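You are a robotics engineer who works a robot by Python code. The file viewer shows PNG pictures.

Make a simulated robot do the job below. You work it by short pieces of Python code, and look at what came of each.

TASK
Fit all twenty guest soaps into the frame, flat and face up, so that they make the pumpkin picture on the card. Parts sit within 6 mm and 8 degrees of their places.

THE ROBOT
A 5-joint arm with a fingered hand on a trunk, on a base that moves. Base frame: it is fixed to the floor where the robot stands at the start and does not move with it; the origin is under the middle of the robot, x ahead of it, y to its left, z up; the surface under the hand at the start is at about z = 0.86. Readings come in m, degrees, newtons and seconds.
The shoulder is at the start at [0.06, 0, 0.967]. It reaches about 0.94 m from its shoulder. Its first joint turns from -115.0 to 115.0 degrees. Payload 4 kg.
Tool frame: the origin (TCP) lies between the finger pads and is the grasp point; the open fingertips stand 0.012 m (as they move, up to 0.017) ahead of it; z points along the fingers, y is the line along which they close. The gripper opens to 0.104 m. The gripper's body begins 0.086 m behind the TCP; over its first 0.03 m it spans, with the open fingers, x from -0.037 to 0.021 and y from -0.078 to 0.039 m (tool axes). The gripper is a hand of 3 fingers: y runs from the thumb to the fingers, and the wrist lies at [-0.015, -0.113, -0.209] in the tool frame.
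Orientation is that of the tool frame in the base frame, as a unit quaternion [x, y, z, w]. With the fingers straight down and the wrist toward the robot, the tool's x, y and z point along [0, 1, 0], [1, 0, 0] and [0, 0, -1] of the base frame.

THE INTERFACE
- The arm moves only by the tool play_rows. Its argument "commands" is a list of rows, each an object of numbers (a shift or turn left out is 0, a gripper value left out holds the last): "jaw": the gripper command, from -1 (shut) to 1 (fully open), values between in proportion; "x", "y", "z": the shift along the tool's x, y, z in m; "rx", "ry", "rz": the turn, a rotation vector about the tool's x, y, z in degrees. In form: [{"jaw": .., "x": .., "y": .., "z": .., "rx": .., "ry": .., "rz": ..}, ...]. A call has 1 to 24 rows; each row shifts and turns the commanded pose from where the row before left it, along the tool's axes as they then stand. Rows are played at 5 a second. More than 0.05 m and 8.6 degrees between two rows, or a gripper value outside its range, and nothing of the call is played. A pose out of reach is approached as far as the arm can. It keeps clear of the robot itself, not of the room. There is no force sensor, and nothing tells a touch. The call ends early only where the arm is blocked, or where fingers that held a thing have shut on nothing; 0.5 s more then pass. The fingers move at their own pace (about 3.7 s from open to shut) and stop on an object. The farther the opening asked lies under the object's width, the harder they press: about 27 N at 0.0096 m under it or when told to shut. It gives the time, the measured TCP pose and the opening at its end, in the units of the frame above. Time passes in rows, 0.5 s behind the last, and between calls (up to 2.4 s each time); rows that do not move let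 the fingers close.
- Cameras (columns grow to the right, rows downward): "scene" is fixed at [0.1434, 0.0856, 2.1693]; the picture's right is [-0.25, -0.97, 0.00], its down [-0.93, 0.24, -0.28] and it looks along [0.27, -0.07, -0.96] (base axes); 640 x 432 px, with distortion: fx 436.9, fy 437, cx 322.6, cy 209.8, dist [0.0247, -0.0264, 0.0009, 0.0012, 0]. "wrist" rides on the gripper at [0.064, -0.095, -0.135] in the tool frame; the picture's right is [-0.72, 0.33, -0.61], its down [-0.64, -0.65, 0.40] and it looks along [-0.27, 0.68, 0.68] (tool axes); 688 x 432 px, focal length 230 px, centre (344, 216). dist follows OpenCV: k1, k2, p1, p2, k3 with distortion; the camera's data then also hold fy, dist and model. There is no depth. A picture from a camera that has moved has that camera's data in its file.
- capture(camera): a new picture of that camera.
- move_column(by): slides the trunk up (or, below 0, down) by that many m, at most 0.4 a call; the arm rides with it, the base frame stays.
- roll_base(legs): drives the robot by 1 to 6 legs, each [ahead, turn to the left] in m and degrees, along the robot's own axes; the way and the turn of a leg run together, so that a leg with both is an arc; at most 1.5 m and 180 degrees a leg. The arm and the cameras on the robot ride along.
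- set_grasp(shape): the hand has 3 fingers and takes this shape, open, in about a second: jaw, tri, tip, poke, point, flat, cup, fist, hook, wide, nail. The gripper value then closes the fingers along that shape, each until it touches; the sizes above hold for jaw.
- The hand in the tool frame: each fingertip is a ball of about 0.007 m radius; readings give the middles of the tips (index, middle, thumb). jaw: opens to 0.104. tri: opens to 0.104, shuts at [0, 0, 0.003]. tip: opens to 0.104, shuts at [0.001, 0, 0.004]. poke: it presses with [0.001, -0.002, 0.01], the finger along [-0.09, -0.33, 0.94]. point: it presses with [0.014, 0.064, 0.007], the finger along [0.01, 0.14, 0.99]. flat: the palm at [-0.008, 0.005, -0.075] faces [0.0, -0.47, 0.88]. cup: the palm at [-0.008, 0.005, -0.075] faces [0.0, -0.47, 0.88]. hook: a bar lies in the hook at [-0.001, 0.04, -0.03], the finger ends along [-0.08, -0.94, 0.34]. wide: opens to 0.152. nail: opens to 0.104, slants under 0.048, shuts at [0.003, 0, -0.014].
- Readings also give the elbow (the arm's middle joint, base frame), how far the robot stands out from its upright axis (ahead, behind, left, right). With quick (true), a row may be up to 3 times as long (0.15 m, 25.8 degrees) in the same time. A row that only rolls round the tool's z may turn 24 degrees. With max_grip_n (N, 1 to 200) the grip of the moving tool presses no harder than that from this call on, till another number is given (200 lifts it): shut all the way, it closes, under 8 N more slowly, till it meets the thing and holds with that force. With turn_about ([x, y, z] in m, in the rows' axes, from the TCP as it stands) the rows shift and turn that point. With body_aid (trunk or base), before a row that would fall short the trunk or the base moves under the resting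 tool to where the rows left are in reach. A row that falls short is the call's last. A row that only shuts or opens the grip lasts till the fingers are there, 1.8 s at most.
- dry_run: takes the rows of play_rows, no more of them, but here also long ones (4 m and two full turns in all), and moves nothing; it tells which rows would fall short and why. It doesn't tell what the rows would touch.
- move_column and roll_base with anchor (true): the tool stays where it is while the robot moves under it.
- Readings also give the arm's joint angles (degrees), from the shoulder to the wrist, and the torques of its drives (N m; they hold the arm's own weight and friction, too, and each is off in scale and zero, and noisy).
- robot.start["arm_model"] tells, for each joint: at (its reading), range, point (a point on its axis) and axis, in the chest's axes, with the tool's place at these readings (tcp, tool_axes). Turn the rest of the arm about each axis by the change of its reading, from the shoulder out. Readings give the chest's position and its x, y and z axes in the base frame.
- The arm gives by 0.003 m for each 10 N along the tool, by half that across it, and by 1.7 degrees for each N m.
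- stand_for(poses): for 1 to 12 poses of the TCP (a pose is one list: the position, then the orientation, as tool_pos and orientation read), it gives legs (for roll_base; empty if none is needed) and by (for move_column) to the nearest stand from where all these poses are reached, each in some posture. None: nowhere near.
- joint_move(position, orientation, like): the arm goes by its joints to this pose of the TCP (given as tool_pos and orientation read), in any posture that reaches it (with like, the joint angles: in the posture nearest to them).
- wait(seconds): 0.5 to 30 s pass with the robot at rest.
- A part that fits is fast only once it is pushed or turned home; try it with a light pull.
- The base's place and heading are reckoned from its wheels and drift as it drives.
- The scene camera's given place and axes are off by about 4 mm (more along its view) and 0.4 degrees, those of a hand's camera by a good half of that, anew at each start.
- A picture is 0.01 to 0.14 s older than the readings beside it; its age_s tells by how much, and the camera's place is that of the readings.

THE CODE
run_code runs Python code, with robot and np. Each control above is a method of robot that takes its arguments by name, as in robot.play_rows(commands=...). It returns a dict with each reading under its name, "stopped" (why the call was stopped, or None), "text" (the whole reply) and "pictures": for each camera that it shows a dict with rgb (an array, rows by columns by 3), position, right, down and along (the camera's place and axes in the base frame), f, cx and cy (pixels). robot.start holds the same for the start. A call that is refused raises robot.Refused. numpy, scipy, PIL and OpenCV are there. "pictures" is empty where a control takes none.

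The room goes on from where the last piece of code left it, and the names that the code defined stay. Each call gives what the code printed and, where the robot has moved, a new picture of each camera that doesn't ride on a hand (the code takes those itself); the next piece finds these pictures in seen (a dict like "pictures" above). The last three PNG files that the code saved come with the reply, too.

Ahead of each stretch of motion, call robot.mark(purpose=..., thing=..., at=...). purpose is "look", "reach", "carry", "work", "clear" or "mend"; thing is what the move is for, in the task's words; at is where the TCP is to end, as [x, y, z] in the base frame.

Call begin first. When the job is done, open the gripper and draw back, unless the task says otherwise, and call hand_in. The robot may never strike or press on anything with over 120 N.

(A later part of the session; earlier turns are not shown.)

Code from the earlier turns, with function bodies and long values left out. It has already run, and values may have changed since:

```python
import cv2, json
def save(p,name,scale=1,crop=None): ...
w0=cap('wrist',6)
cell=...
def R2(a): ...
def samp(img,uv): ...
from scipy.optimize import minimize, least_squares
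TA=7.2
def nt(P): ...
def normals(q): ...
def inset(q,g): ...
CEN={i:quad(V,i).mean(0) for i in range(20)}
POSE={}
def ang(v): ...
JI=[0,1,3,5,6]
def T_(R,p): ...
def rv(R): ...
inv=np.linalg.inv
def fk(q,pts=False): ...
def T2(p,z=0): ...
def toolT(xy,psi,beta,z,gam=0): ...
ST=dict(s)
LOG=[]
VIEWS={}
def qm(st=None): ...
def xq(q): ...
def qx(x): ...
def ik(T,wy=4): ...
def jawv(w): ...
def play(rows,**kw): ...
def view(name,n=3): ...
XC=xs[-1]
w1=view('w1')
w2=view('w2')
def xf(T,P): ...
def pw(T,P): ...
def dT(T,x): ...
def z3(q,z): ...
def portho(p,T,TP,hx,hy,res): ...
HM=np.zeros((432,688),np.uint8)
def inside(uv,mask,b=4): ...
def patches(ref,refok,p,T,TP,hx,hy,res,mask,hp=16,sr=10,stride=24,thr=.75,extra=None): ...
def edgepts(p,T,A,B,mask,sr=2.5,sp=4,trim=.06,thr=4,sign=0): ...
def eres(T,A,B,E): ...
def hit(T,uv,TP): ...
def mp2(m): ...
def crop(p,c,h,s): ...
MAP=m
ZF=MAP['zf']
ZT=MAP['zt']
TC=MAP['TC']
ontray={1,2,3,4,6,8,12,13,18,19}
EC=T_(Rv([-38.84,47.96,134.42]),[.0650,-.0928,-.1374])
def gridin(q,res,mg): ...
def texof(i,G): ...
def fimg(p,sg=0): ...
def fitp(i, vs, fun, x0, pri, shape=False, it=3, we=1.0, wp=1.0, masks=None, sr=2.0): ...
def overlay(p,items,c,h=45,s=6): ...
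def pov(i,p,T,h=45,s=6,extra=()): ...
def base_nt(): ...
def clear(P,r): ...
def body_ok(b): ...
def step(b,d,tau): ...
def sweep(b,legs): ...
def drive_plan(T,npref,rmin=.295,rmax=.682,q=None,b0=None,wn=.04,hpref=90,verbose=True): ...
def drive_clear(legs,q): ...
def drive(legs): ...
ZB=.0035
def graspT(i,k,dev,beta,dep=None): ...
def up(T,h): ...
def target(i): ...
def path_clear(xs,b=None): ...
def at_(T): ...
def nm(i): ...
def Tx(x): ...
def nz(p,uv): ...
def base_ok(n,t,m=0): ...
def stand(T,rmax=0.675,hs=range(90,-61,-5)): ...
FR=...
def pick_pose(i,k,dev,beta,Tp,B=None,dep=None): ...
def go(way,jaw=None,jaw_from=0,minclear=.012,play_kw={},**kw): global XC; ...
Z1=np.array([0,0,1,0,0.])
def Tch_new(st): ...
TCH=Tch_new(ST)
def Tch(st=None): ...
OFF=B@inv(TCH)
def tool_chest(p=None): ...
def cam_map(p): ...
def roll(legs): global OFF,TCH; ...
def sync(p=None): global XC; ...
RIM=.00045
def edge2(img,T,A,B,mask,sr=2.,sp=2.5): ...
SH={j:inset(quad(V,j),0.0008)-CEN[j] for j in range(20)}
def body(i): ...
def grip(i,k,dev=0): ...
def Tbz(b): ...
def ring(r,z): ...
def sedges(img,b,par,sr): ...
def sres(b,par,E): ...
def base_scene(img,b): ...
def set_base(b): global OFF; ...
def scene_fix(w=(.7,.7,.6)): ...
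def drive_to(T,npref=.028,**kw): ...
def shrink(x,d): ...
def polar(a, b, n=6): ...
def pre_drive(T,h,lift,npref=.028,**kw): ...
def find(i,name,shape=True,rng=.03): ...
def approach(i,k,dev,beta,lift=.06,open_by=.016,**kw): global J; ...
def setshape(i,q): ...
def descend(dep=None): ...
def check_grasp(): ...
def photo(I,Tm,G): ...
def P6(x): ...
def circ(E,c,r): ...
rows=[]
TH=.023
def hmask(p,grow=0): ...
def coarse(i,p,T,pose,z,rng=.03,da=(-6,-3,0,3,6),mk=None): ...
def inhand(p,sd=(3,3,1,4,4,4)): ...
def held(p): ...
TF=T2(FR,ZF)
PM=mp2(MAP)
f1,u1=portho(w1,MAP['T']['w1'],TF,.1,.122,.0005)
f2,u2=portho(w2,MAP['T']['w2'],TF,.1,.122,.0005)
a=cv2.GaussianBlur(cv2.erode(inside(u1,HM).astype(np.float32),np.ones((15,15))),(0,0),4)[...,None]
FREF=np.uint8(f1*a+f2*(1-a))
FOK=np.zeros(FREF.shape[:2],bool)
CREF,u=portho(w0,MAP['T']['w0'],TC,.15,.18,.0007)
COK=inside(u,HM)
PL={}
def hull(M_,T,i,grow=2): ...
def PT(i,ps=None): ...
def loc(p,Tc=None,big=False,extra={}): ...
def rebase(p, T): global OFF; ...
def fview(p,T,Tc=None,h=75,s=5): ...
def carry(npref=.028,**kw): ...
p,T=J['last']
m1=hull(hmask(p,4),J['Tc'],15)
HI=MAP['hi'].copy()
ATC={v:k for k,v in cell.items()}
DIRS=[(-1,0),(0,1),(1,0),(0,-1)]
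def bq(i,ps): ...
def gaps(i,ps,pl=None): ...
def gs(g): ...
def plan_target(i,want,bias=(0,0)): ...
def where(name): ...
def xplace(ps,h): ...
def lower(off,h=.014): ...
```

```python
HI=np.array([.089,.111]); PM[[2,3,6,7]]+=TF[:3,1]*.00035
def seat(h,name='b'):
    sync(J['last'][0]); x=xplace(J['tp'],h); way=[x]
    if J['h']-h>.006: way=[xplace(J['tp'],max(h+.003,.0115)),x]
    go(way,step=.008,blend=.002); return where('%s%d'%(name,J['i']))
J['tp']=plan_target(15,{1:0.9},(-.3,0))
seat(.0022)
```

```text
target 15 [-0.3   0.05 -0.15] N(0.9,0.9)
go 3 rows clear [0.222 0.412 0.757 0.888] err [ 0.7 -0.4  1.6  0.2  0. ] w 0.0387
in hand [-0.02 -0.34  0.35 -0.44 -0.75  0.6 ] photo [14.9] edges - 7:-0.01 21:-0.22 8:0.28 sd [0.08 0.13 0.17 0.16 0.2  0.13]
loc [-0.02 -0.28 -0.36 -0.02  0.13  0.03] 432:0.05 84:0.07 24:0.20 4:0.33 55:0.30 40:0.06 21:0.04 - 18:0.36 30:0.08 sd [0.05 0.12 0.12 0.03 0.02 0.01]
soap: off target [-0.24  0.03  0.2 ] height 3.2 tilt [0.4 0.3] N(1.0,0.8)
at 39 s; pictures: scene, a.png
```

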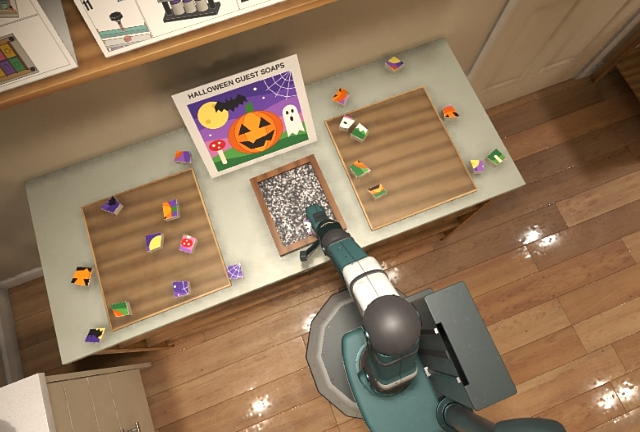

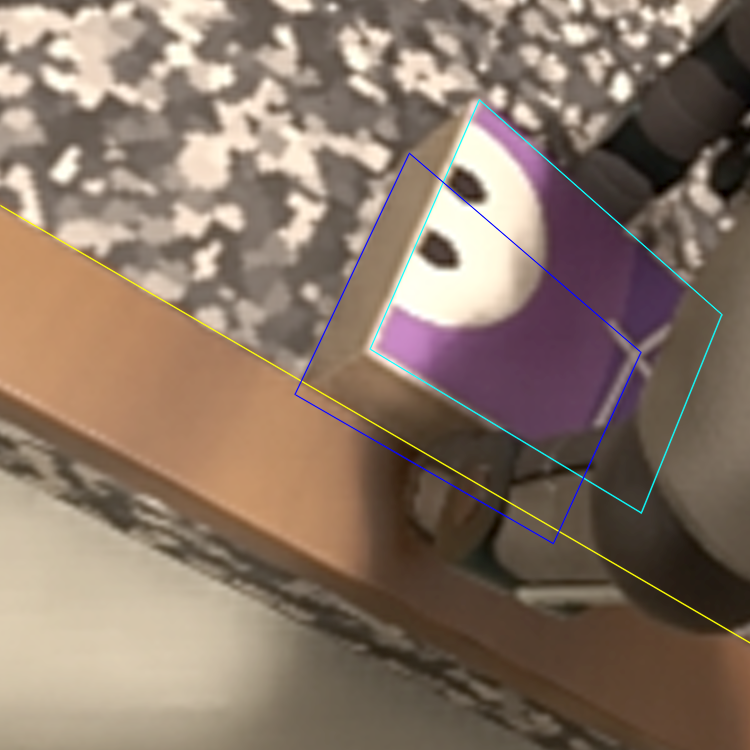

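```python
def survey(p,T,Tc=None,ids=None,minvis=.4,dz=False,quiet=True):
    m=hmask(p,2)
    if Tc is not None: hull(m,Tc,J['i'],1)
    o=[]
    for j in (ids or list(PL)):
        vis=inside(pw(inv(PT(j))@T,z3(gridin(SH[j],.002,0),0)),m).mean()
        if vis<minvis: continue
        fun=lambda x:[inv(PT(j,PL[j]+x[:3]*[.001,.001,1])@P6([0,0,x[3],x[4],x[5],0]))@T]
        x,q,info=fitp(j,[p],fun,np.zeros(6),lambda x:x/([1.5,1.5,2,3,3,3] if dz else [1.5,1.5,2,.01,.01,.01]),masks=[m],it=2,sr=1.,we=.7)
        if not dz: PL[j]=PL[j]+x[:3]*[.001,.001,1]*(1 if (vis>.8 or abs(x[:2]).max()>.8 or j==J['i']) else .5)
        o.append('%d:%s'%(j,np.round(x[:6 if dz else 3],1)))
        if not quiet: print(j,vis,x.round(2),info)
    print('survey',' '.join(o))
def top(p,T,res=.0004):
    im,_=portho(p,T,T2(FR+[0,0,90],ZF+TH),.125,.1,res); im=np.uint8(255*(im/255)**.75)
    return im
def release(by=.009):
    i=J['i']; robot.mark(purpose='clear',thing=nm(i),at=[float(v) for v in ST['tool_pos']])
    play([{'jaw':jawv(J['w']+by)}]); PL[i]=J['ps'].copy(); return after()
def after():
    i=J['i']; p=view('r%d'%i); T=loc(p); rebase(p,T); J['last']=(p,T); sync(p)
    c,ps=coarse(i,p,inv(T2(FR,ZF+TH))@T,PL[i],0,.004,(-3,0,3))
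    if abs(ps-PL[i])[:2].max()>.0015: PL[i]=ps
    survey(p,T,ids=[i],dz=True,quiet=False); survey(p,T)
    print('placed',i,'cost %.0f'%c,'from target',((PL[i]-J['tp'])*[1e3,1e3,1]).round(2),'from nominal',((PL[i]-np.r_[CEN[i],0])*[1e3,1e3,1]).round(2),gs(gaps(i,PL[i])),'w',ST['gripper_width'])
    save(fview(p,T),'a.png')
release()
```

```text
loc [ 1.09  0.27  0.14 -0.02  0.05  0.  ] 430:0.05 86:0.07 24:0.20 4:0.26 49:0.33 40:0.06 21:0.05 - 18:0.30 30:0.10 sd [0.05 0.12 0.11 0.03 0.02 0.01]
15 0.8093457943925234 [-0.25 -0.36  0.1   0.51 -0.39 -0.26] photo [13.7] edges - 12:0.09 20:-0.36 10:-0.02 sd [0.08 0.13 0.11 0.18 0.16 0.2 ]
survey 15:[-0.3 -0.4  0.1  0.5 -0.4 -0.3]
survey 15:[-0.  -0.   0.3]
placed 15 cost 23 from target [-0.27  1.98  0.48] from nominal [-0.57  2.03  0.34] N(3.1,2.7) w 0.0548
at 40 s; pictures: scene, a.png
```

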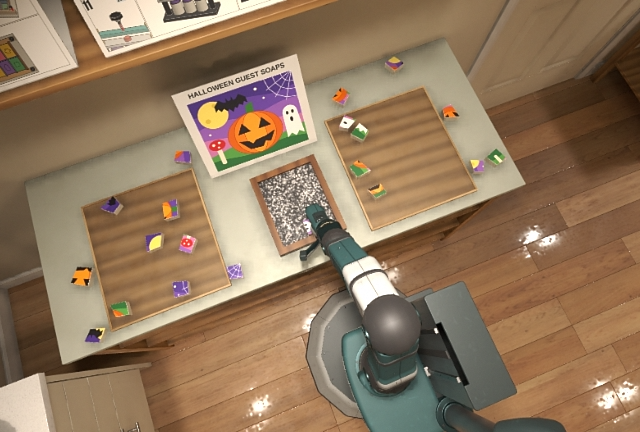

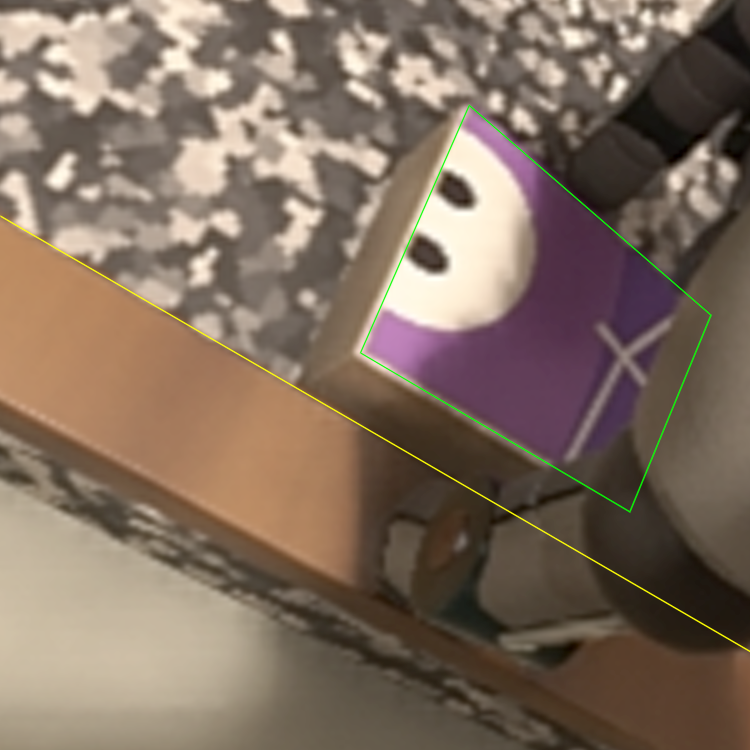

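```python
for st in LOG[-9:]: print(st['t'],st['tool_pos'],qm(st),(xq(qm(st))*[1e3,1e3,1e3,1,1]).round(1),np.array(st['joint torques'])[JI],st['fingertips'][0],st['fingertips'][2])
for n in ('p15','a15','b15','r15'):
    T=loc(VIEWS[n],J['Tc']); print((T@inv(EC))[:3,3],rv(T[:3,:3]))
a,b=[cv2.cvtColor(VIEWS[n]['rgb'],cv2.COLOR_RGB2GRAY) for n in ('g15','c15')]
pts=cv2.goodFeaturesToTrack(a,30,.05,8,mask=np.uint8(1-hull(hmask(VIEWS['g15'],25),J['Tc'],15,15))*(np.arange(688)<400).astype(np.uint8))
n,_,_=cv2.calcOpticalFlowPyrLK(a,b,pts,None); print(np.c_[pts[:,0],(n-pts)[:,0]].round(2)[:8])
```

```text
27.8 [0.6381, -0.5747, 0.9223] [104.3  34.5  94.5  14.2   0.3] [ -82.  -619.2 -145.2  143.2    0.3] [  0.42 -18.6   -7.62  -0.44  -0.03] [0.0002, 0.0356, 0.0041] [-0.0001, -0.0365, 0.0026]
28.9 [0.6394, -0.582, 0.8798] [105.   39.1  94.6   9.3   2.5] [ -89.4 -621.9 -187.   143.     2.5] [  0.6  -19.39  -7.56  -0.45  -0.12] [0.0002, 0.0356, 0.0041] [-0.0001, -0.0365, 0.0026]
30.6 [0.6394, -0.5822, 0.8796] [105.   39.1  94.6   9.3   2.4] [ -89.4 -621.9 -187.   143.     2.4] [  0.5  -19.86  -7.58  -0.42  -0.07] [0.0, 0.0253, 0.0041] [0.0002, -0.0283, 0.0027]
33.0 [0.4991, -0.3684, 0.951] [ 89.9   2.8 136.5   3.4   2.6] [  77.5 -428.8 -115.5  142.7    2.6] [ 0.12 -9.11 -7.47 -0.37 -0.04] [0.0, 0.0253, 0.0041] [0.0002, -0.0283, 0.0027]
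34.7 [0.4892, -0.2191, 0.9499] [ 89.9   2.9 136.6   3.3   2.7] [  77.5 -428.1 -116.7  142.8    2.7] [ 0.22 -9.93 -7.03 -0.46 -0.06] [0.0, 0.0253, 0.0041] [0.0002, -0.0283, 0.0027]
36.7 [0.473, -0.0036, 0.9501] [ 89.9   2.9 136.6   3.3   2.7] [  77.5 -428.1 -116.7  142.8    2.7] [-0.08 -9.26 -7.15 -0.54 -0.02] [0.0, 0.0253, 0.0041] [0.0002, -0.0283, 0.0027]
37.7 [0.4744, 0.003, 0.9158] [ 89.1   8.1 138.1  -3.7   4.1] [  84.4 -429.2 -150.7  142.5    4.1] [  0.6  -10.46  -6.67  -0.51  -0.08] [0.0, 0.0253, 0.0041] [0.0002, -0.0283, 0.0027]
38.8 [0.4719, 0.0036, 0.9051] [ 89.1   9.8 138.7  -6.1   4.8] [  84.8 -428.3 -162.   142.4    4.8] [-0.01 -8.46 -5.17 -0.04 -0.11] [0.0, 0.0253, 0.0041] [0.0002, -0.0283, 0.0027]
40.2 [0.4736, 0.004, 0.9039] [ 89.1   9.9 138.6  -6.    4.8] [  84.8 -428.5 -162.3  142.5    4.8] [ 0.58 -8.   -3.68  0.3  -0.14] [0.0002, 0.0326, 0.0043] [0.0002, -0.0352, 0.0026]
loc [ 0.24 -0.05  0.11 -0.04  0.14  0.02] 444:0.04 110:0.04 20:0.17 3:0.38 47:0.30 38:0.04 19:0.04 - 17:0.34 29:0.05 sd [0.05 0.14 0.15 0.03 0.02 0.01]
[0.4635 0.0278 0.9466] [-143.1973   66.9013  -67.1874]
loc [-0.18  0.23 -0.24 -0.05  0.17 -0.03] 428:0.04 94:0.06 18:0.57 4:0.50 53:0.27 39:0.06 20:0.05 - 17:0.36 30:0.08 sd [0.05 0.13 0.13 0.03 0.02 0.01]
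[0.4631 0.0349 0.9118] [-142.3547   67.6066  -66.5969]
loc [-0.64 -0.17 -0.36 -0.02  0.13  0.  ] 432:0.05 84:0.06 24:0.21 4:0.33 55:0.29 40:0.06 21:0.04 - 17:0.35 30:0.08 sd [0.05 0.12 0.12 0.03 0.02 0.01]
[0.4618 0.0349 0.9007] [-141.8171   68.4745  -66.4304]
loc [ 0.13  0.06  0.14 -0.02  0.05  0.  ] 430:0.05 86:0.07 24:0.19 4:0.26 49:0.33 40:0.06 21:0.05 - 18:0.30 30:0.10 sd [0.05 0.12 0.11 0.03 0.02 0.01]
[0.463  0.0352 0.9007] [-141.8201   68.4614  -66.4382]
[[251.   178.    -0.14  -0.27]
 [252.   168.    -0.15  -0.3 ]
 [296.   198.    -0.13  -0.23]
 [231.   171.    -0.17  -0.32]
 [280.   191.    -0.07  -0.25]
 [211.    52.    -0.1   -0.41]
 [276.   171.    -0.04  -0.19]
 [238.   156.    -0.1   -0.29]]
at 40 s; pictures: none, as the robot has not moved
```

```python
DEP=.0041; GAM={7:-1.5}; DEPS={7:.0034}
def graspT(i,k,dev,beta,dep=None):
    c,psi,w,_=grip(i,k,dev); return toolT(c,psi,beta,-(dep or DEPS.get(i,DEP)),GAM.get(i,0))@T_(np.eye(3),[0,0,-ZB]),w
POSE[13]=POSE[13]
sync(J['last'][0]); approach(7,3,-5,-18,lift=.045,open_by=.011)
print(ST['fingertips']); save(J['f']['p'],'b.png',1.5)
```

```text
legs [[-0.358, -2.0]] end [ 0.031 -0.468 88.298] a 59.6 r 0.630
drawn in by 0.0
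go 20 rows clear [0.159 0.33  0.146 0.889] err [-0.6 -2.3  1.3 -0.3 -0.2] w 0.0511
legs [[-0.358, -2.0]] end [ 0.031 -0.468 88.298] a 59.6 r 0.630
rolled [[-0.358, -2.0]] odo [-0.3538  0.0074 -2.6155] base [ 0.0299 -0.4639 87.5907] t 47.2
scene base [ 0.0239 -0.4601 87.5702] diff [-0.006   0.0039 -0.0205] sd [0.0002 0.0003 0.2872] 99
lean -18.505049090298584 offset [-0.0004  0.0052 -0.0603  0.1467 -0.5234]
find 7 cost 13.9 vis 1.00 [-0.002 -0.003  0.   ] [-1.036  -0.0918 -0.1901  0.6181] photo [13.1] edges 18:0.04 15:0.02 17:0.02 12:-0.00 sd [0.1  0.09 0.06 0.16] [-0.2  2.6  0.  -0.2  1.2 -0.2  1.5 -0.1]
[[0.0002, 0.0326, 0.0043], [-0.0086, -0.0039, -0.0474], [-0.0007, -0.0334, 0.0022]]
at 47 s; pictures: scene, a.png, b.png
```

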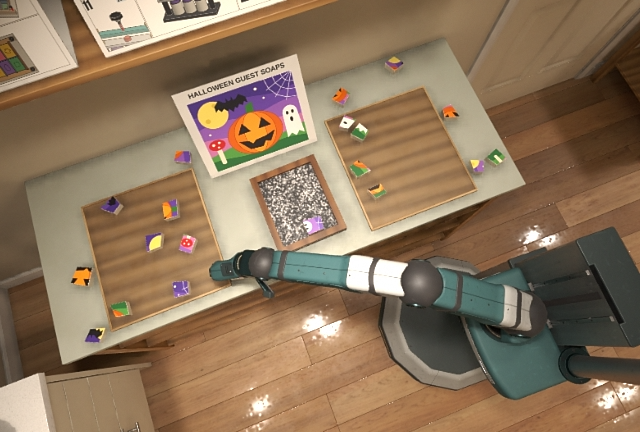

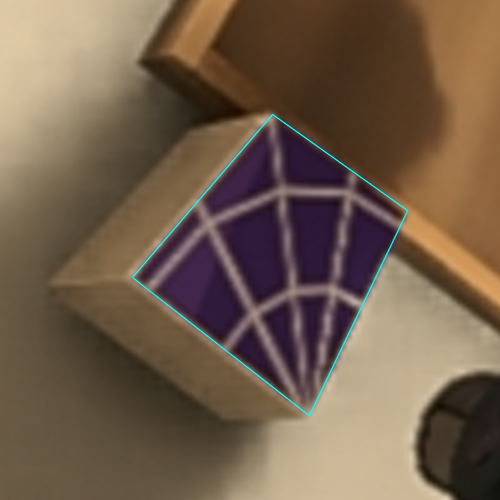

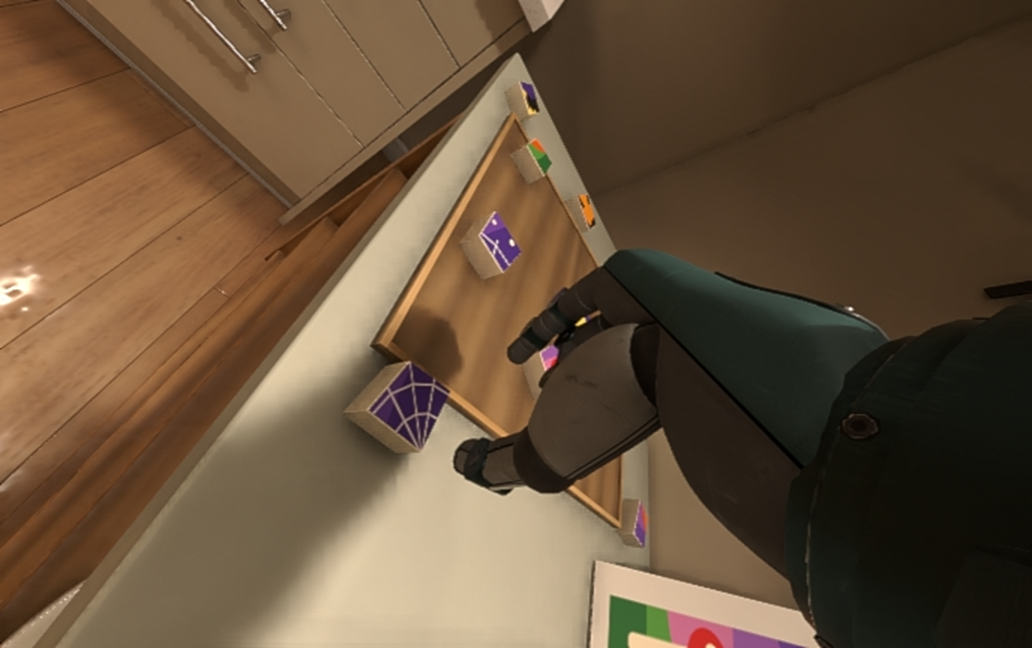

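```python
f=J['f']; p=f['p']; T=f['T']; im,g=crop(p,(262,232),30,16); save(np.uint8(255*(im/255)**.6),'a.png')
q=xf(f['Tp'],z3(inset(f['q'],-RIM),0)); print(nt(q),q[0,2])
ims=[]
for z in (.866,.869):
    a,_=portho(p,T,T2(np.r_[f['Tp'][:2,3],TA],z),.05,.05,.0002); ims.append(a)
save(np.hstack(ims),'b.png'); print(nt(f['Tp'][:3,3]))
```

```text
[[0.4409 0.2645]
 [0.4364 0.2204]
 [0.3934 0.225 ]
 [0.4032 0.2629]] 0.8806180740248347
[0.4177 0.2428]
at 47 s; pictures: a.png, b.png
```

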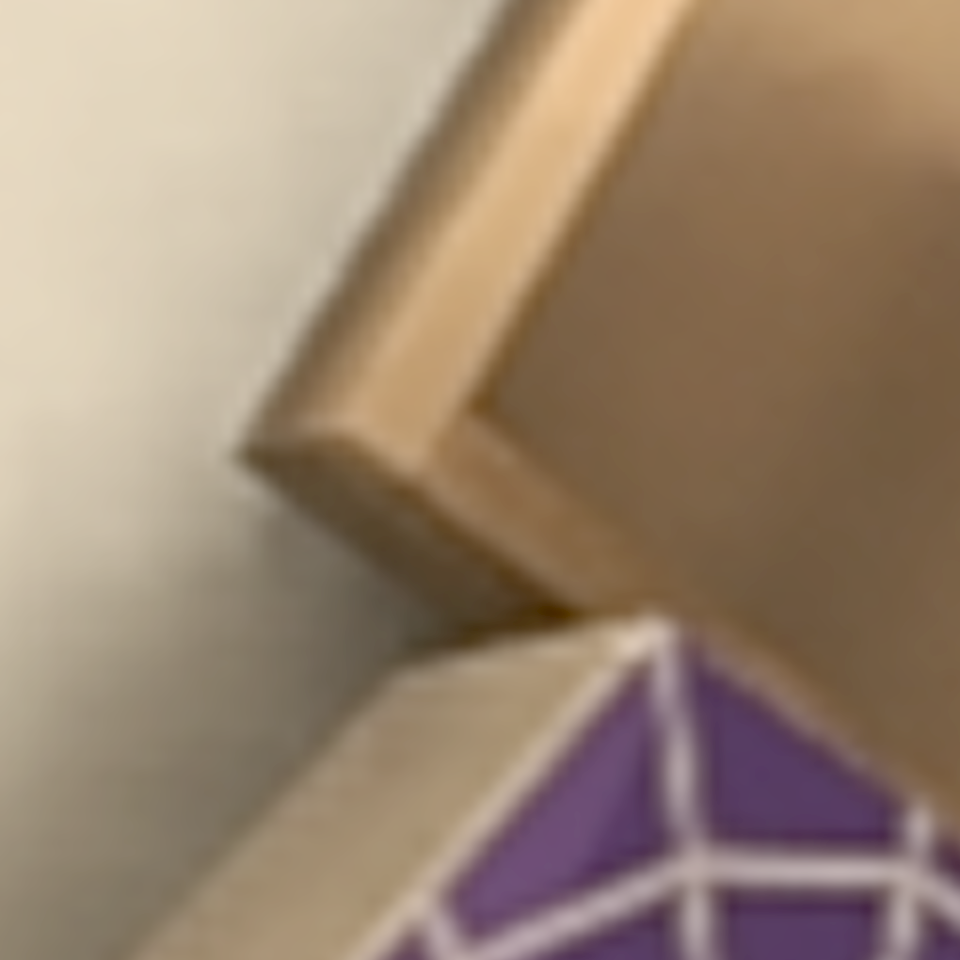

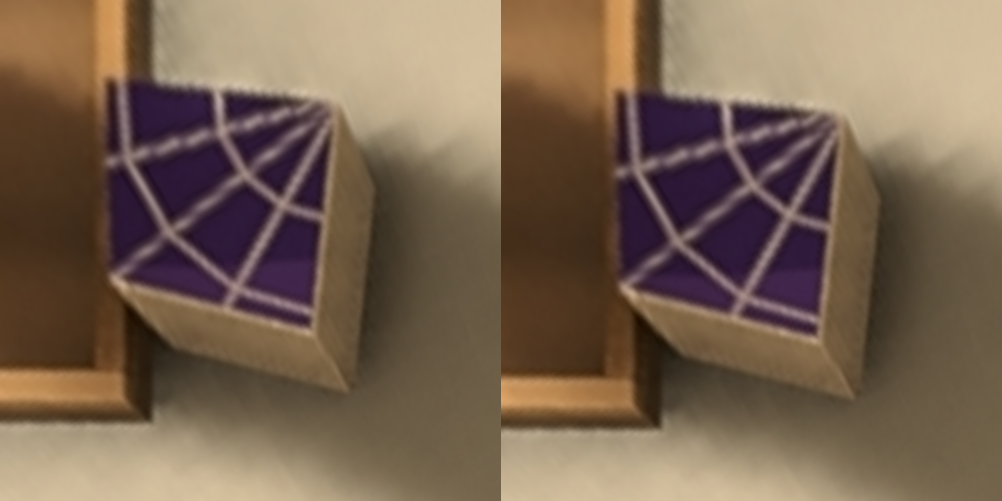

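```python
def descend(dep=None,ff=.0007):
    i=J['i']; f=J['f']; assert f['c']<35; SH[i]=f['q']; sync(f['p'])
    xg,b,w=pick_pose(i,J['k'],J['dev'],J['beta'],f['Tp'],dep=dep); J.update(b=b,w=w,dep=dep); print('lean %.1f w %.4f'%(b,w),xg-XC,qx(xg).round(0))
    t0=np.array(ST['joint torques'])[JI]
    go([xg+.024*Z1,xg-ff*Z1],step=.022,blend=.008,minclear=.002); print('torques',t0,np.array(ST['joint torques'])[JI]); return check_grasp()
def close():
    play([{'jaw':-1}],max_grip_n=8); p=view('c%d'%J['i']); c=held(p); save(np.uint8(255*(pov(J['i'],p,J['Tc'],55,4)/255)**.7),'a.png')
    return c<35 and J['tipdepth'].min()>.0018 and abs(ST['gripper_width']-J['w']+.004)<.003
ok=descend()
if ok and abs(J['g']['e'][2])<1: print(close())
```

```text
lean -20.2 w 0.0414 [-0.0029  0.0077 -0.0593 -0.5361 -2.8704] [ 28.  54.  67.  16. -31.]
go 4 rows clear [0.305 0.494 0.516 0.867] err [-0.2 -0.8 -0.   0.2 -0.1] w 0.0511
torques [  0.58 -23.1   -8.48  -0.44  -0.06] [  0.61 -23.73  -8.23  -0.36  -0.05]
at grasp cost 25.6 [ 0.001 -0.001  0.   ] [-0.1418 -0.1041 -0.134  -0.2242] photo [17.0] edges 3:0.14 4:-0.07 16:-0.13 6:0.43 sd [0.12 0.11 0.07 0.12] 
 tool off (along, across, up) mm [ 1.   0.  -0.7] rot [-0.3 -0.   0.2]
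held cost 27.6 [ 0.     0.002 -4.   ] [ 0.03 -0.43  0.08  0.04  0.14  2.62] photo [16.7] edges 1:1.57 5:-0.14 16:-0.24 2:0.25 sd [0.13 0.13 0.13 0.11 0.11 0.08] 
 tip depth [5.1 4. ] from faces [4.6 4.9] width 0.0372 0.0414
True
at 50 s; pictures: scene, a.png
```

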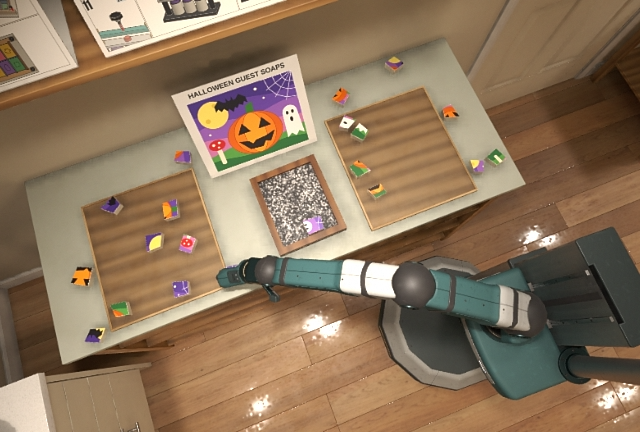

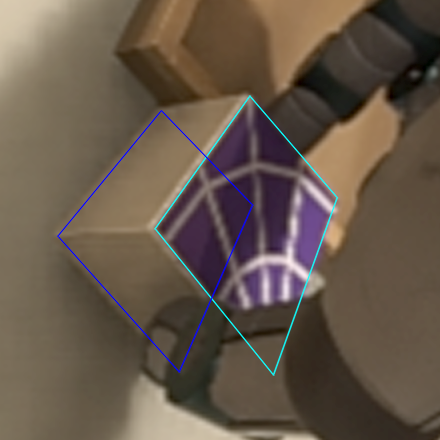

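```python
carry()
p,T=J['last']; survey(p,T,J['Tc']); print(gs(gaps(15,PL[15])))
print((SH[7]+CEN[7])*1000, gs(gaps(7,np.r_[CEN[7],0],{15:np.r_[CEN[15],0]})))
J['tp']=plan_target(7,{0:.9,1:.8})
```

```text
legs [[0.506, 4.0], [0.0, -11.578]] end [ 0.029  0.044 80.   ] a -21.7 r 0.325
drawn in by 0.0
go 24 rows clear [0.122 0.29  0.518 0.868] err [-0.2  3.5 -3.  -0.  -0.2] w 0.0342
in hand [-0.18 -1.62  0.17 -0.97  0.08  2.95] photo [15.3] edges 6:-0.02 4:0.01 16:-0.11 4:0.20 sd [0.17 0.15 0.16 0.12 0.11 0.07]
legs [[0.506, 4.0], [0.0, -11.578]] end [ 0.029  0.044 80.   ] a -21.7 r 0.325
rolled [[0.506, 4.0], [0.0, -11.578]] odo [ 0.5026  0.018  -7.4268] base [ 0.0283  0.0417 79.8917] t 59.9
scene base [ 0.0282  0.0482 80.1589] diff [-0.0001  0.0064  0.2673] sd [0.0003 0.0003 0.3354] 66
loc [ 3.63 -2.07 -0.24 -0.05  0.2   0.18] 570:0.05 100:0.05 27:0.19 13:0.05 66:0.47 50:0.08 23:0.08 15:0.11 30:0.31 35:0.13 sd [0.04 0.11 0.09 0.02 0.02 0.01]
base [ 0.0312  0.0427 80.2295]
tilt left [-0.02 -0.1   0.01]
survey 15:[-0.2  0.1  0. ]
N(3.2,2.7)
[[  87.014   -66.0419]
 [  87.2382 -109.3802]
 [  44.946  -109.3756]
 [  50.5421  -71.5345]] R(1.5,1.3) N(1.2,1.2) L(1.6,1.2)
target 7 [ 0.48 -0.34 -0.13] R(1.0,0.9) N(0.8,0.9) L(3.0,2.9)
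at 60 s; pictures: scene, a.png
```

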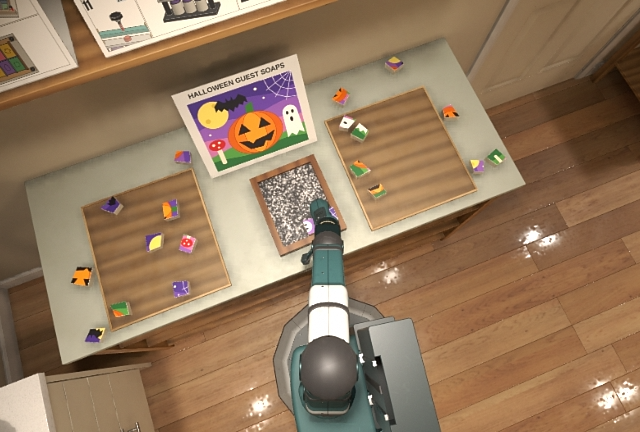

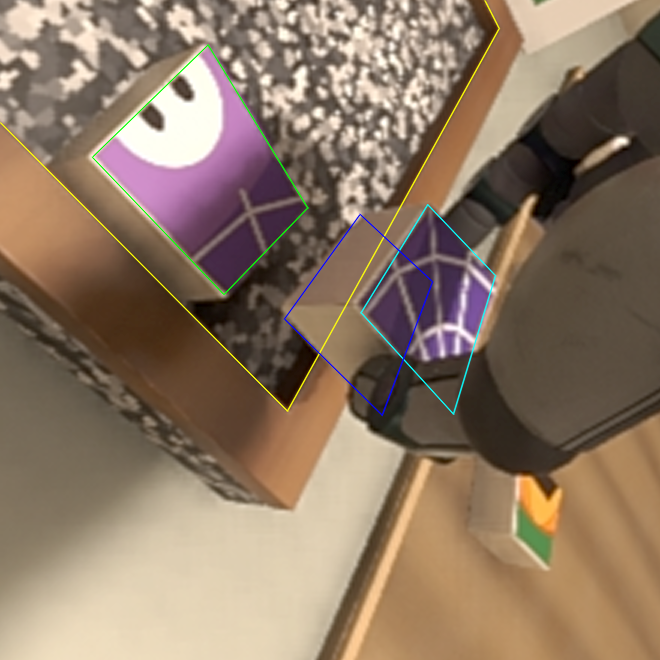

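```python
for st in LOG[-4:]: print(st['t'],st['gripper_width'],st['fingertips'])
ims=[]
for n in ('c7','l7','p7'):
    p=VIEWS[n]; Tc,x=inhand(p); ft=xf(Tc@inv(EC),np.array(p['st']['fingertips'])[[0,2]]); nn=normals(body(7)); print(ft*1000,((nn@ft[:,:2].T-(body(7)*nn).sum(1)[:,None]).max(0)*1000).round(1))
    ex=[(EC,circ(EC,np.array(p['st']['fingertips'][f]),r),(255,255,0)) for f,r in ((0,.0064),(2,.0083))]
    ims.append(np.uint8(255*(pov(7,p,Tc,50,6,ex)/255)**.6))
save(np.hstack(ims),'a.png')
def reshape(j,vs):
    ms=[]
    for p,T,Tc,i in vs:
        m=hmask(p,2)
        if Tc is not None: hull(m,Tc,i,1)
        ms.append(m)
    fun=lambda x:[inv(PT(j,PL[j]+x[:3]*[.001,.001,1])@P6([0,0,x[3],0,0,0]))@v[1] for v in vs]
    x,q,info=fitp(j,[v[0] for v in vs],fun,np.zeros(4),lambda x:x/[1.5,1.5,2,.5],masks=ms,shape=True,sr=1.5); print(j,x,info,((q-SH[j])*1000).ravel().round(1)); return x,q
x,q=reshape(15,[(VIEWS['p7'],J['last'][1],Tc,7)])
```

```text
48.5 0.0511 [[0.0002, 0.0326, 0.0043], [-0.0086, -0.0039, -0.0474], [-0.0007, -0.0334, 0.0022]]
50.0 0.0372 [[0.0005, 0.0258, 0.0048], [-0.0095, -0.0042, -0.0516], [0.0, -0.025, 0.0027]]
55.9 0.0342 [[0.0017, 0.0247, 0.004], [-0.0093, -0.0034, -0.0576], [-0.0006, -0.0261, 0.0037]]
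59.9 0.0338 [[0.0002, 0.0241, 0.0036], [-0.0093, -0.0034, -0.0576], [0.0015, -0.0252, 0.003]]
in hand [-0.15 -0.14  0.15 -0.03  0.06  0.02] photo [16.7] edges - 5:-0.12 16:-0.23 2:0.26 sd [0.18 0.16 0.18 0.13 0.12 0.08]
[[  0.8568  25.863   -5.203 ]
 [  1.3433 -24.9694  -4.1373]] [4.7 4.7]
in hand [-0.18 -1.62  0.17 -0.97  0.08  2.95] photo [15.3] edges 6:-0.02 4:0.01 16:-0.11 4:0.20 sd [0.17 0.15 0.16 0.12 0.11 0.07]
[[  0.846   26.2825  -4.4893]
 [  1.0448 -24.5633  -5.3184]] [5.1 4.3]
in hand [-0.33 -1.4  -0.27  0.38  0.2  -0.45] photo [16.2] edges 3:0.51 4:-0.06 16:-0.14 3:-0.97 sd [0.18 0.16 0.18 0.14 0.12 0.09]
[[  0.7203  25.3798  -3.7746]
 [  0.4311 -23.9367  -4.3591]] [4.3 3.7]
15 [ 0.1017  0.1714  0.0268 -0.2327] photo [11.0] edges 6:-0.04 25:0.01 21:0.02 23:-0.07 sd [0.08 0.13 0.07 0.19] [ 0.9 -0.4  0.6 -0.  -0.2 -0.  -0.5 -0. ]
at 60 s; pictures: a.png
```

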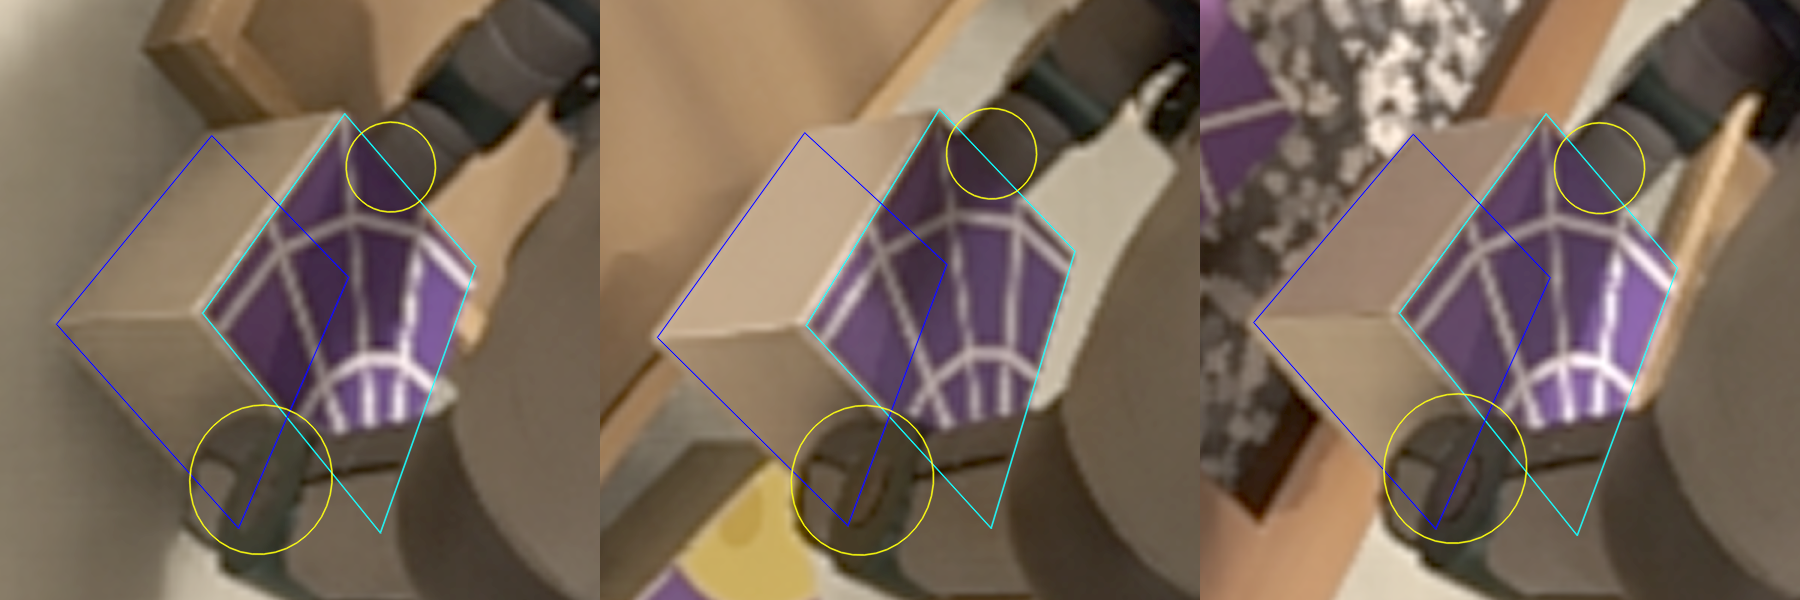

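```python
SH[15]=q; PL[15]=PL[15]+x[:3]*[.001,.001,1]
def inhand(p,sd=(1.5,1.5,.4,1,1.5,3)):
    i=J['i']; Tc=J['Tc']; fun=lambda x:[inv(P6(x))@Tc]
    x,q,info=fitp(i,[p],fun,J.get('xh',np.zeros(6)),lambda x:x/np.array(sd),sr=1.5); J['xh']=x; J['Tcn']=fun(x)[0]
    print('in hand',x.round(2),info.split(' sd')[0],'w',p['st']['gripper_width'],p['st']['fingertips'][1][2],'tq',np.array(p['st']['joint torques'])[JI]); return fun(x)[0],x
inhand(VIEWS['p7'])
J['tp']=plan_target(7,{0:.9,1:.8})
lower((1.5,2))
```

```text
in hand [-0.41 -1.47 -0.19  0.33  0.22 -0.44] photo [16.2] edges 3:0.51 4:-0.06 16:-0.14 3:-0.97 w 0.0338 -0.0576 tq [ 0.72 -9.92 -6.94 -0.55 -0.08]
target 7 [ 0.48 -0.34 -0.13] R(1.0,0.9) N(0.8,0.9) L(2.4,1.9)
go 3 rows clear [0.225 0.412 0.663 0.903] err [ 1.6 -0.5  0.9 -0.   0.2] w 0.034
in hand [ 0.   -0.93 -0.77 -0.    0.18  0.46] photo [16.3] edges 10:-0.05 5:-0.07 16:-0.24 2:-0.29 w 0.034 -0.0576 tq [  0.38 -11.56  -6.67  -0.45  -0.04]
loc [ 0.61 -0.08 -0.59 -0.04  0.12 -0.03] 562:0.08 92:0.07 29:0.27 4:0.12 78:0.54 56:0.15 25:0.07 10:0.15 34:0.27 37:0.20 sd [0.04 0.1  0.09 0.02 0.02 0.01]
soap: off target [0.79 3.69 0.87] height 13.9 tilt [0.1 0.2] R(0.6,-0.2) N(4.8,4.2) L(2.9,1.9)
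at 62 s; pictures: scene, a.png
```

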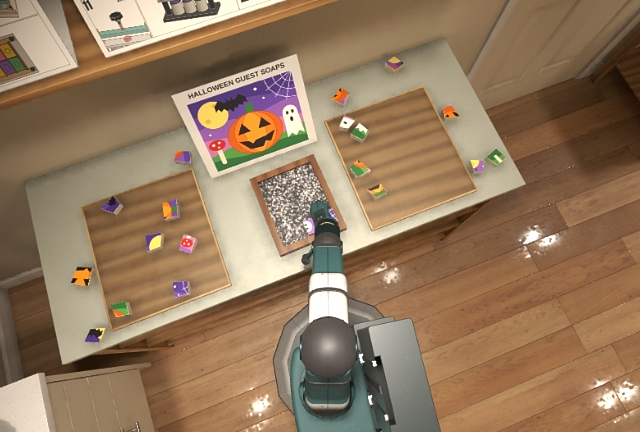

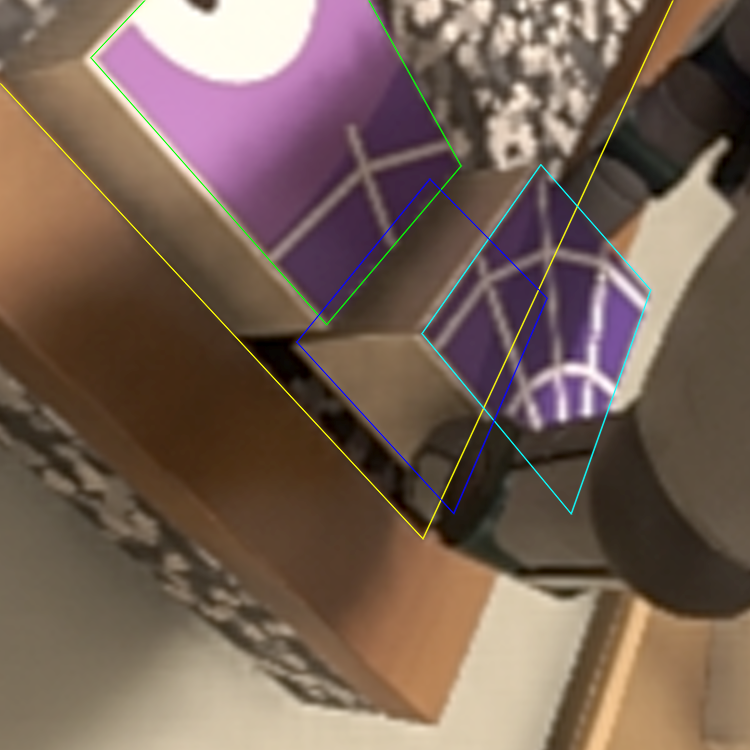

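```python
def shift(h,off=(0,0),name='s',**kw):
    sync(J['last'][0]); go([xplace(J['tp']+np.r_[np.array(off)/1000,0],h)],step=.008,**kw); return where('%s%d'%(name,J['i']))
def wallgap():
    i=J['i']; g=gaps(i,J['ps']); return min([v.min() for k,v in g.items() if (cell[i][0]+DIRS[k][0],cell[i][1]+DIRS[k][1]) not in ATC]+[9])
J['tp']=plan_target(7,{0:1.2,1:1.0})
shift(.012)
if wallgap()>.4: shift(.001,name='b')
```

```text
target 7 [ 0.18 -0.14 -0.13] R(1.3,1.2) N(1.0,1.1) L(2.1,1.6)
go 1 rows clear [0.224 0.411 0.663 0.901] err [-0.6 -0.6 -0.2  0.2 -0.4] w 0.034
in hand [-0.01 -0.94 -0.75  0.05  0.24  0.5 ] photo [16.2] edges 10:-0.04 5:-0.07 15:-0.25 3:-0.43 w 0.034 -0.0576 tq [  0.7  -10.98  -6.38  -0.55  -0.03]
loc [ 0.11  0.34 -0.14 -0.03  0.1   0.03] 554:0.07 90:0.06 29:0.25 3:0.04 77:0.56 55:0.16 25:0.06 9:0.15 22:0.19 36:0.21 sd [0.04 0.09 0.09 0.02 0.02 0.01]
soap: off target [0.55 0.39 0.29] height 11.4 tilt [ 0.5 -0.1] R(0.9,0.5) N(1.5,1.4) L(2.7,2.0)
go 3 rows clear [0.223 0.414 0.663 0.89 ] err [0.4 0.4 1.6 0.  0.3] w 0.034
in hand [-0.01 -0.75 -0.6  -0.07 -1.15  0.92] photo [16.3] edges 3:0.38 4:-0.13 16:-0.25 2:-0.54 w 0.034 -0.0576 tq [  0.5  -10.58  -5.08  -0.13  -0.07]
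loc [ 0.15  0.03 -0.27 -0.04  0.18 -0.  ] 534:0.09 88:0.06 30:0.26 3:0.08 80:0.52 55:0.18 25:0.06 7:0.14 22:0.13 35:0.23 sd [0.04 0.1  0.08 0.02 0.01 0.01]
soap: off target [-0.04 -0.39  0.22] height 1.9 tilt [-0.5 -0.2] R(1.4,1.1) N(0.7,0.6) L(2.2,1.6)
at 63 s; pictures: scene, a.png
```

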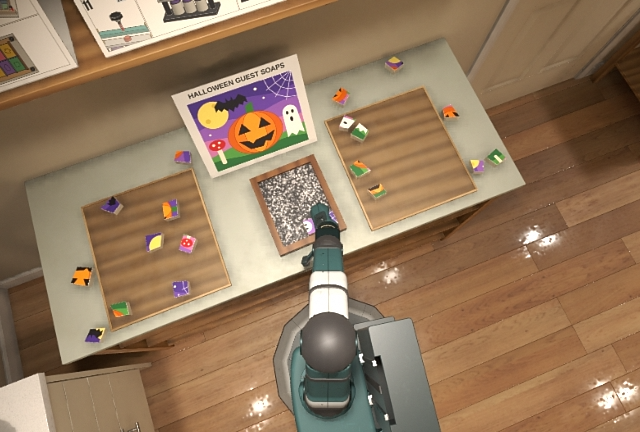

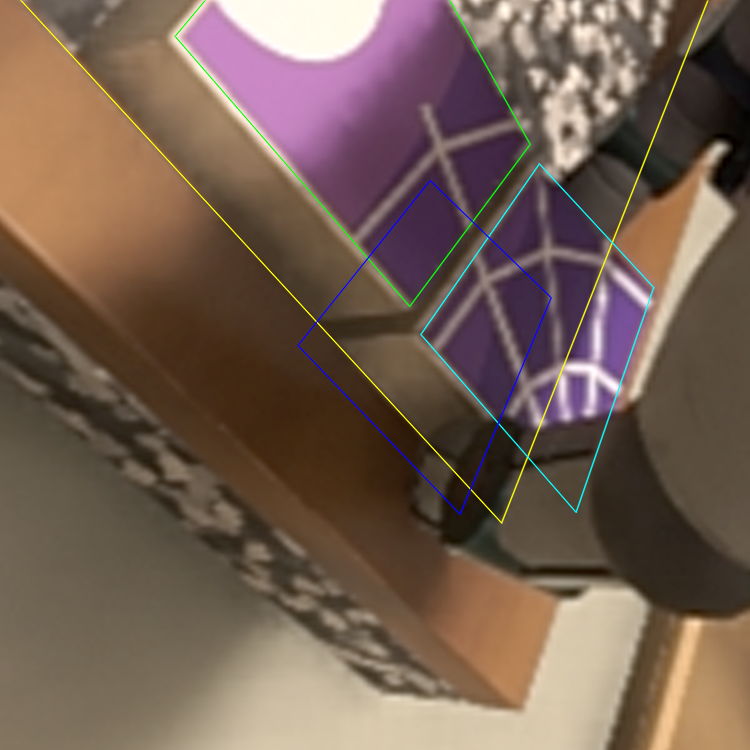

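```python
release(.006); print(np.array(ST['joint torques'])[JI])
```

```text
loc [ 0.4  -0.07 -0.07 -0.02  0.15  0.  ] 532:0.09 88:0.05 30:0.27 2:0.07 75:0.55 55:0.19 25:0.06 7:0.18 23:0.09 35:0.23 sd [0.04 0.1  0.09 0.02 0.02 0.01]
7 0.8919597989949749 [ 0.25  0.09 -0.03  0.45  0.33  0.18] photo [16.5] edges 11:-0.17 8:-0.08 12:-0.17 5:-0.42 sd [0.18 0.15 0.08 0.17 0.12 0.11]
survey 7:[ 0.2  0.1 -0.   0.4  0.3  0.2]
survey 15:[ 0.2  0.  -0.1] 7:[ 0.7  0.5 -0.1]
placed 7 cost 24 from target [0.62 0.08 0.15] from nominal [ 0.8  -0.06  0.02] R(0.7,0.5) N(1.1,1.1) L(2.6,2.0) w 0.0474
[  0.5  -11.17  -6.12  -0.45  -0.06]
at 64 s; pictures: scene, a.png
```

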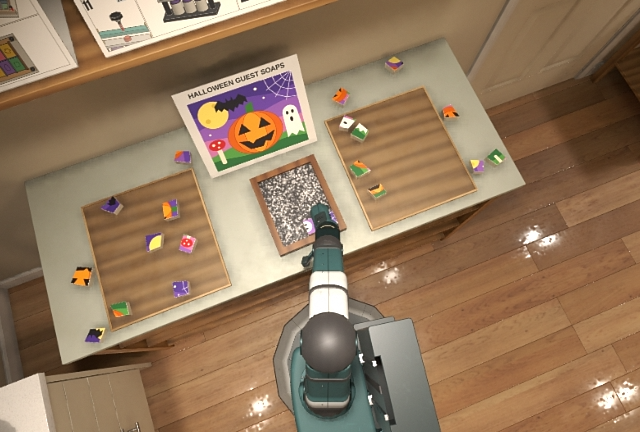

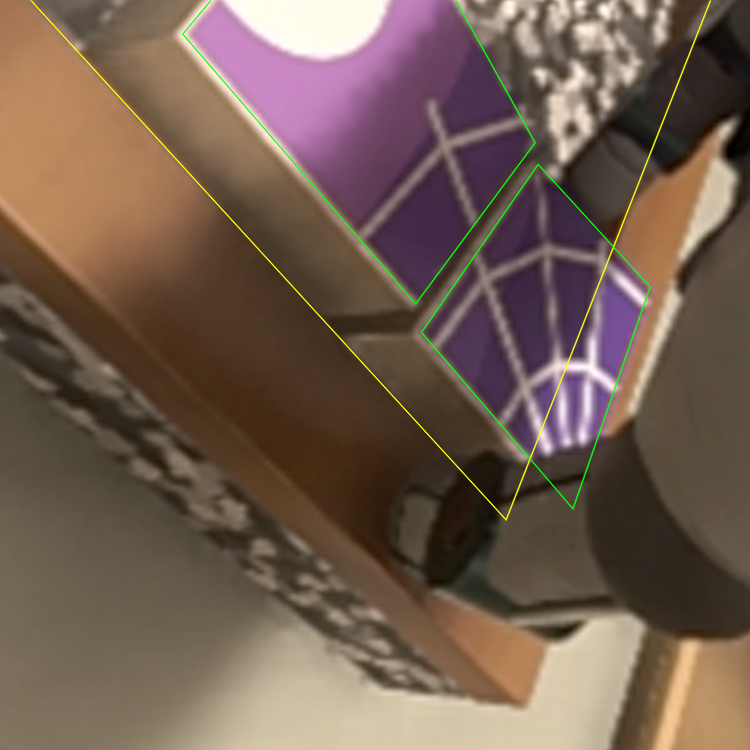

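```python
def fetch(i,k,dev,beta,lift=.045,open_by=.014,**kw):
    sync(J['last'][0]); approach(i,k,dev,beta,lift=lift,open_by=open_by,**kw)
    f=J['f']
    if f['c']>30 or f['vis']<.7 or abs(f['q']-SH[i]).max()>.0035: print('CHECK find'); return False
    ok=descend(ff=.0004); a=f['im']
    if not ok or not -1.5<J['g']['e'][2]<1.2: print('CHECK grasp'); return False
    ok=close(); save(np.hstack([a,np.uint8(255*(pov(i,VIEWS['c%d'%i],J['Tc'],50,5)/255)**.7)]),'a.png',.8); return ok
print(fetch(12,1,0,9))
```

```text
legs [[-0.006, -2.0]] end [ 0.03   0.037 78.231] a -27.5 r 0.664
drawn in by 0.0
go 11 rows clear [0.06  0.128 0.663 0.89 ] err [-0.2  1.2 -1.1 -0.2 -0.1] w 0.0555
legs [[-0.006, -2.0]] end [ 0.03   0.037 78.231] a -27.5 r 0.664
rolled [[-0.006, -2.0]] odo [-0.005   0.0002 -2.0212] base [ 0.0303  0.0377 78.1387] t 67.8
scene base [ 0.0271  0.0422 78.1094] diff [-0.0032  0.0046 -0.0293] sd [0.0003 0.0003 0.3213] 64
lean 8.852256330671423 offset [-0.0031 -0.0042 -0.0582  0.4008  0.0087]
find 12 cost 8.7 vis 0.85 [-0.005  0.003  0.   ] [-0.709   0.025  -0.4105  0.7691] photo [6.5] edges 18:-0.03 12:-0.01 1:0.04 7:0.03 sd [0.13 0.17 0.18 0.4 ] [-1.  -0.7  1.2  0.1  0.9 -0.1  0.2 -0.3]
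lean 9.2 w 0.0417 [-0.0004  0.0015 -0.0571  0.3221  0.5395] [106.  62.  49.  30.  15.]
go 4 rows clear [0.075 0.143 0.665 0.876] err [-1.8 -0.   0.3 -0.  -0. ] w 0.0555
torques [  1.33 -24.66  -8.48  -0.49  -0.1 ] [  0.98 -24.78  -7.72  -0.73  -0.11]
at grasp cost 19.4 [ 0.    -0.001  0.   ] [ 0.1606  0.7275 -0.2807 -0.1141] photo [16.3] edges 20:0.09 5:-0.56 4:0.10 7:-0.29 sd [0.11 0.13 0.15 0.24] 
 tool off (along, across, up) mm [ 0.6 -1.4 -0.9] rot [-0.   0.   0.2]
held cost 21.9 [0. 0. 0.] [ 0.59  0.27  0.02 -0.13  0.06  0.08] photo [16.5] edges 20:0.14 2:-0.44 1:-0.49 5:-0.19 sd [0.04 0.13 0.18 0.18 0.24 0.16] 
 tip depth [5.9 4.3] from faces [4.7 5.4] width 0.0391 0.0417
True
at 72 s; pictures: scene, a.png
```

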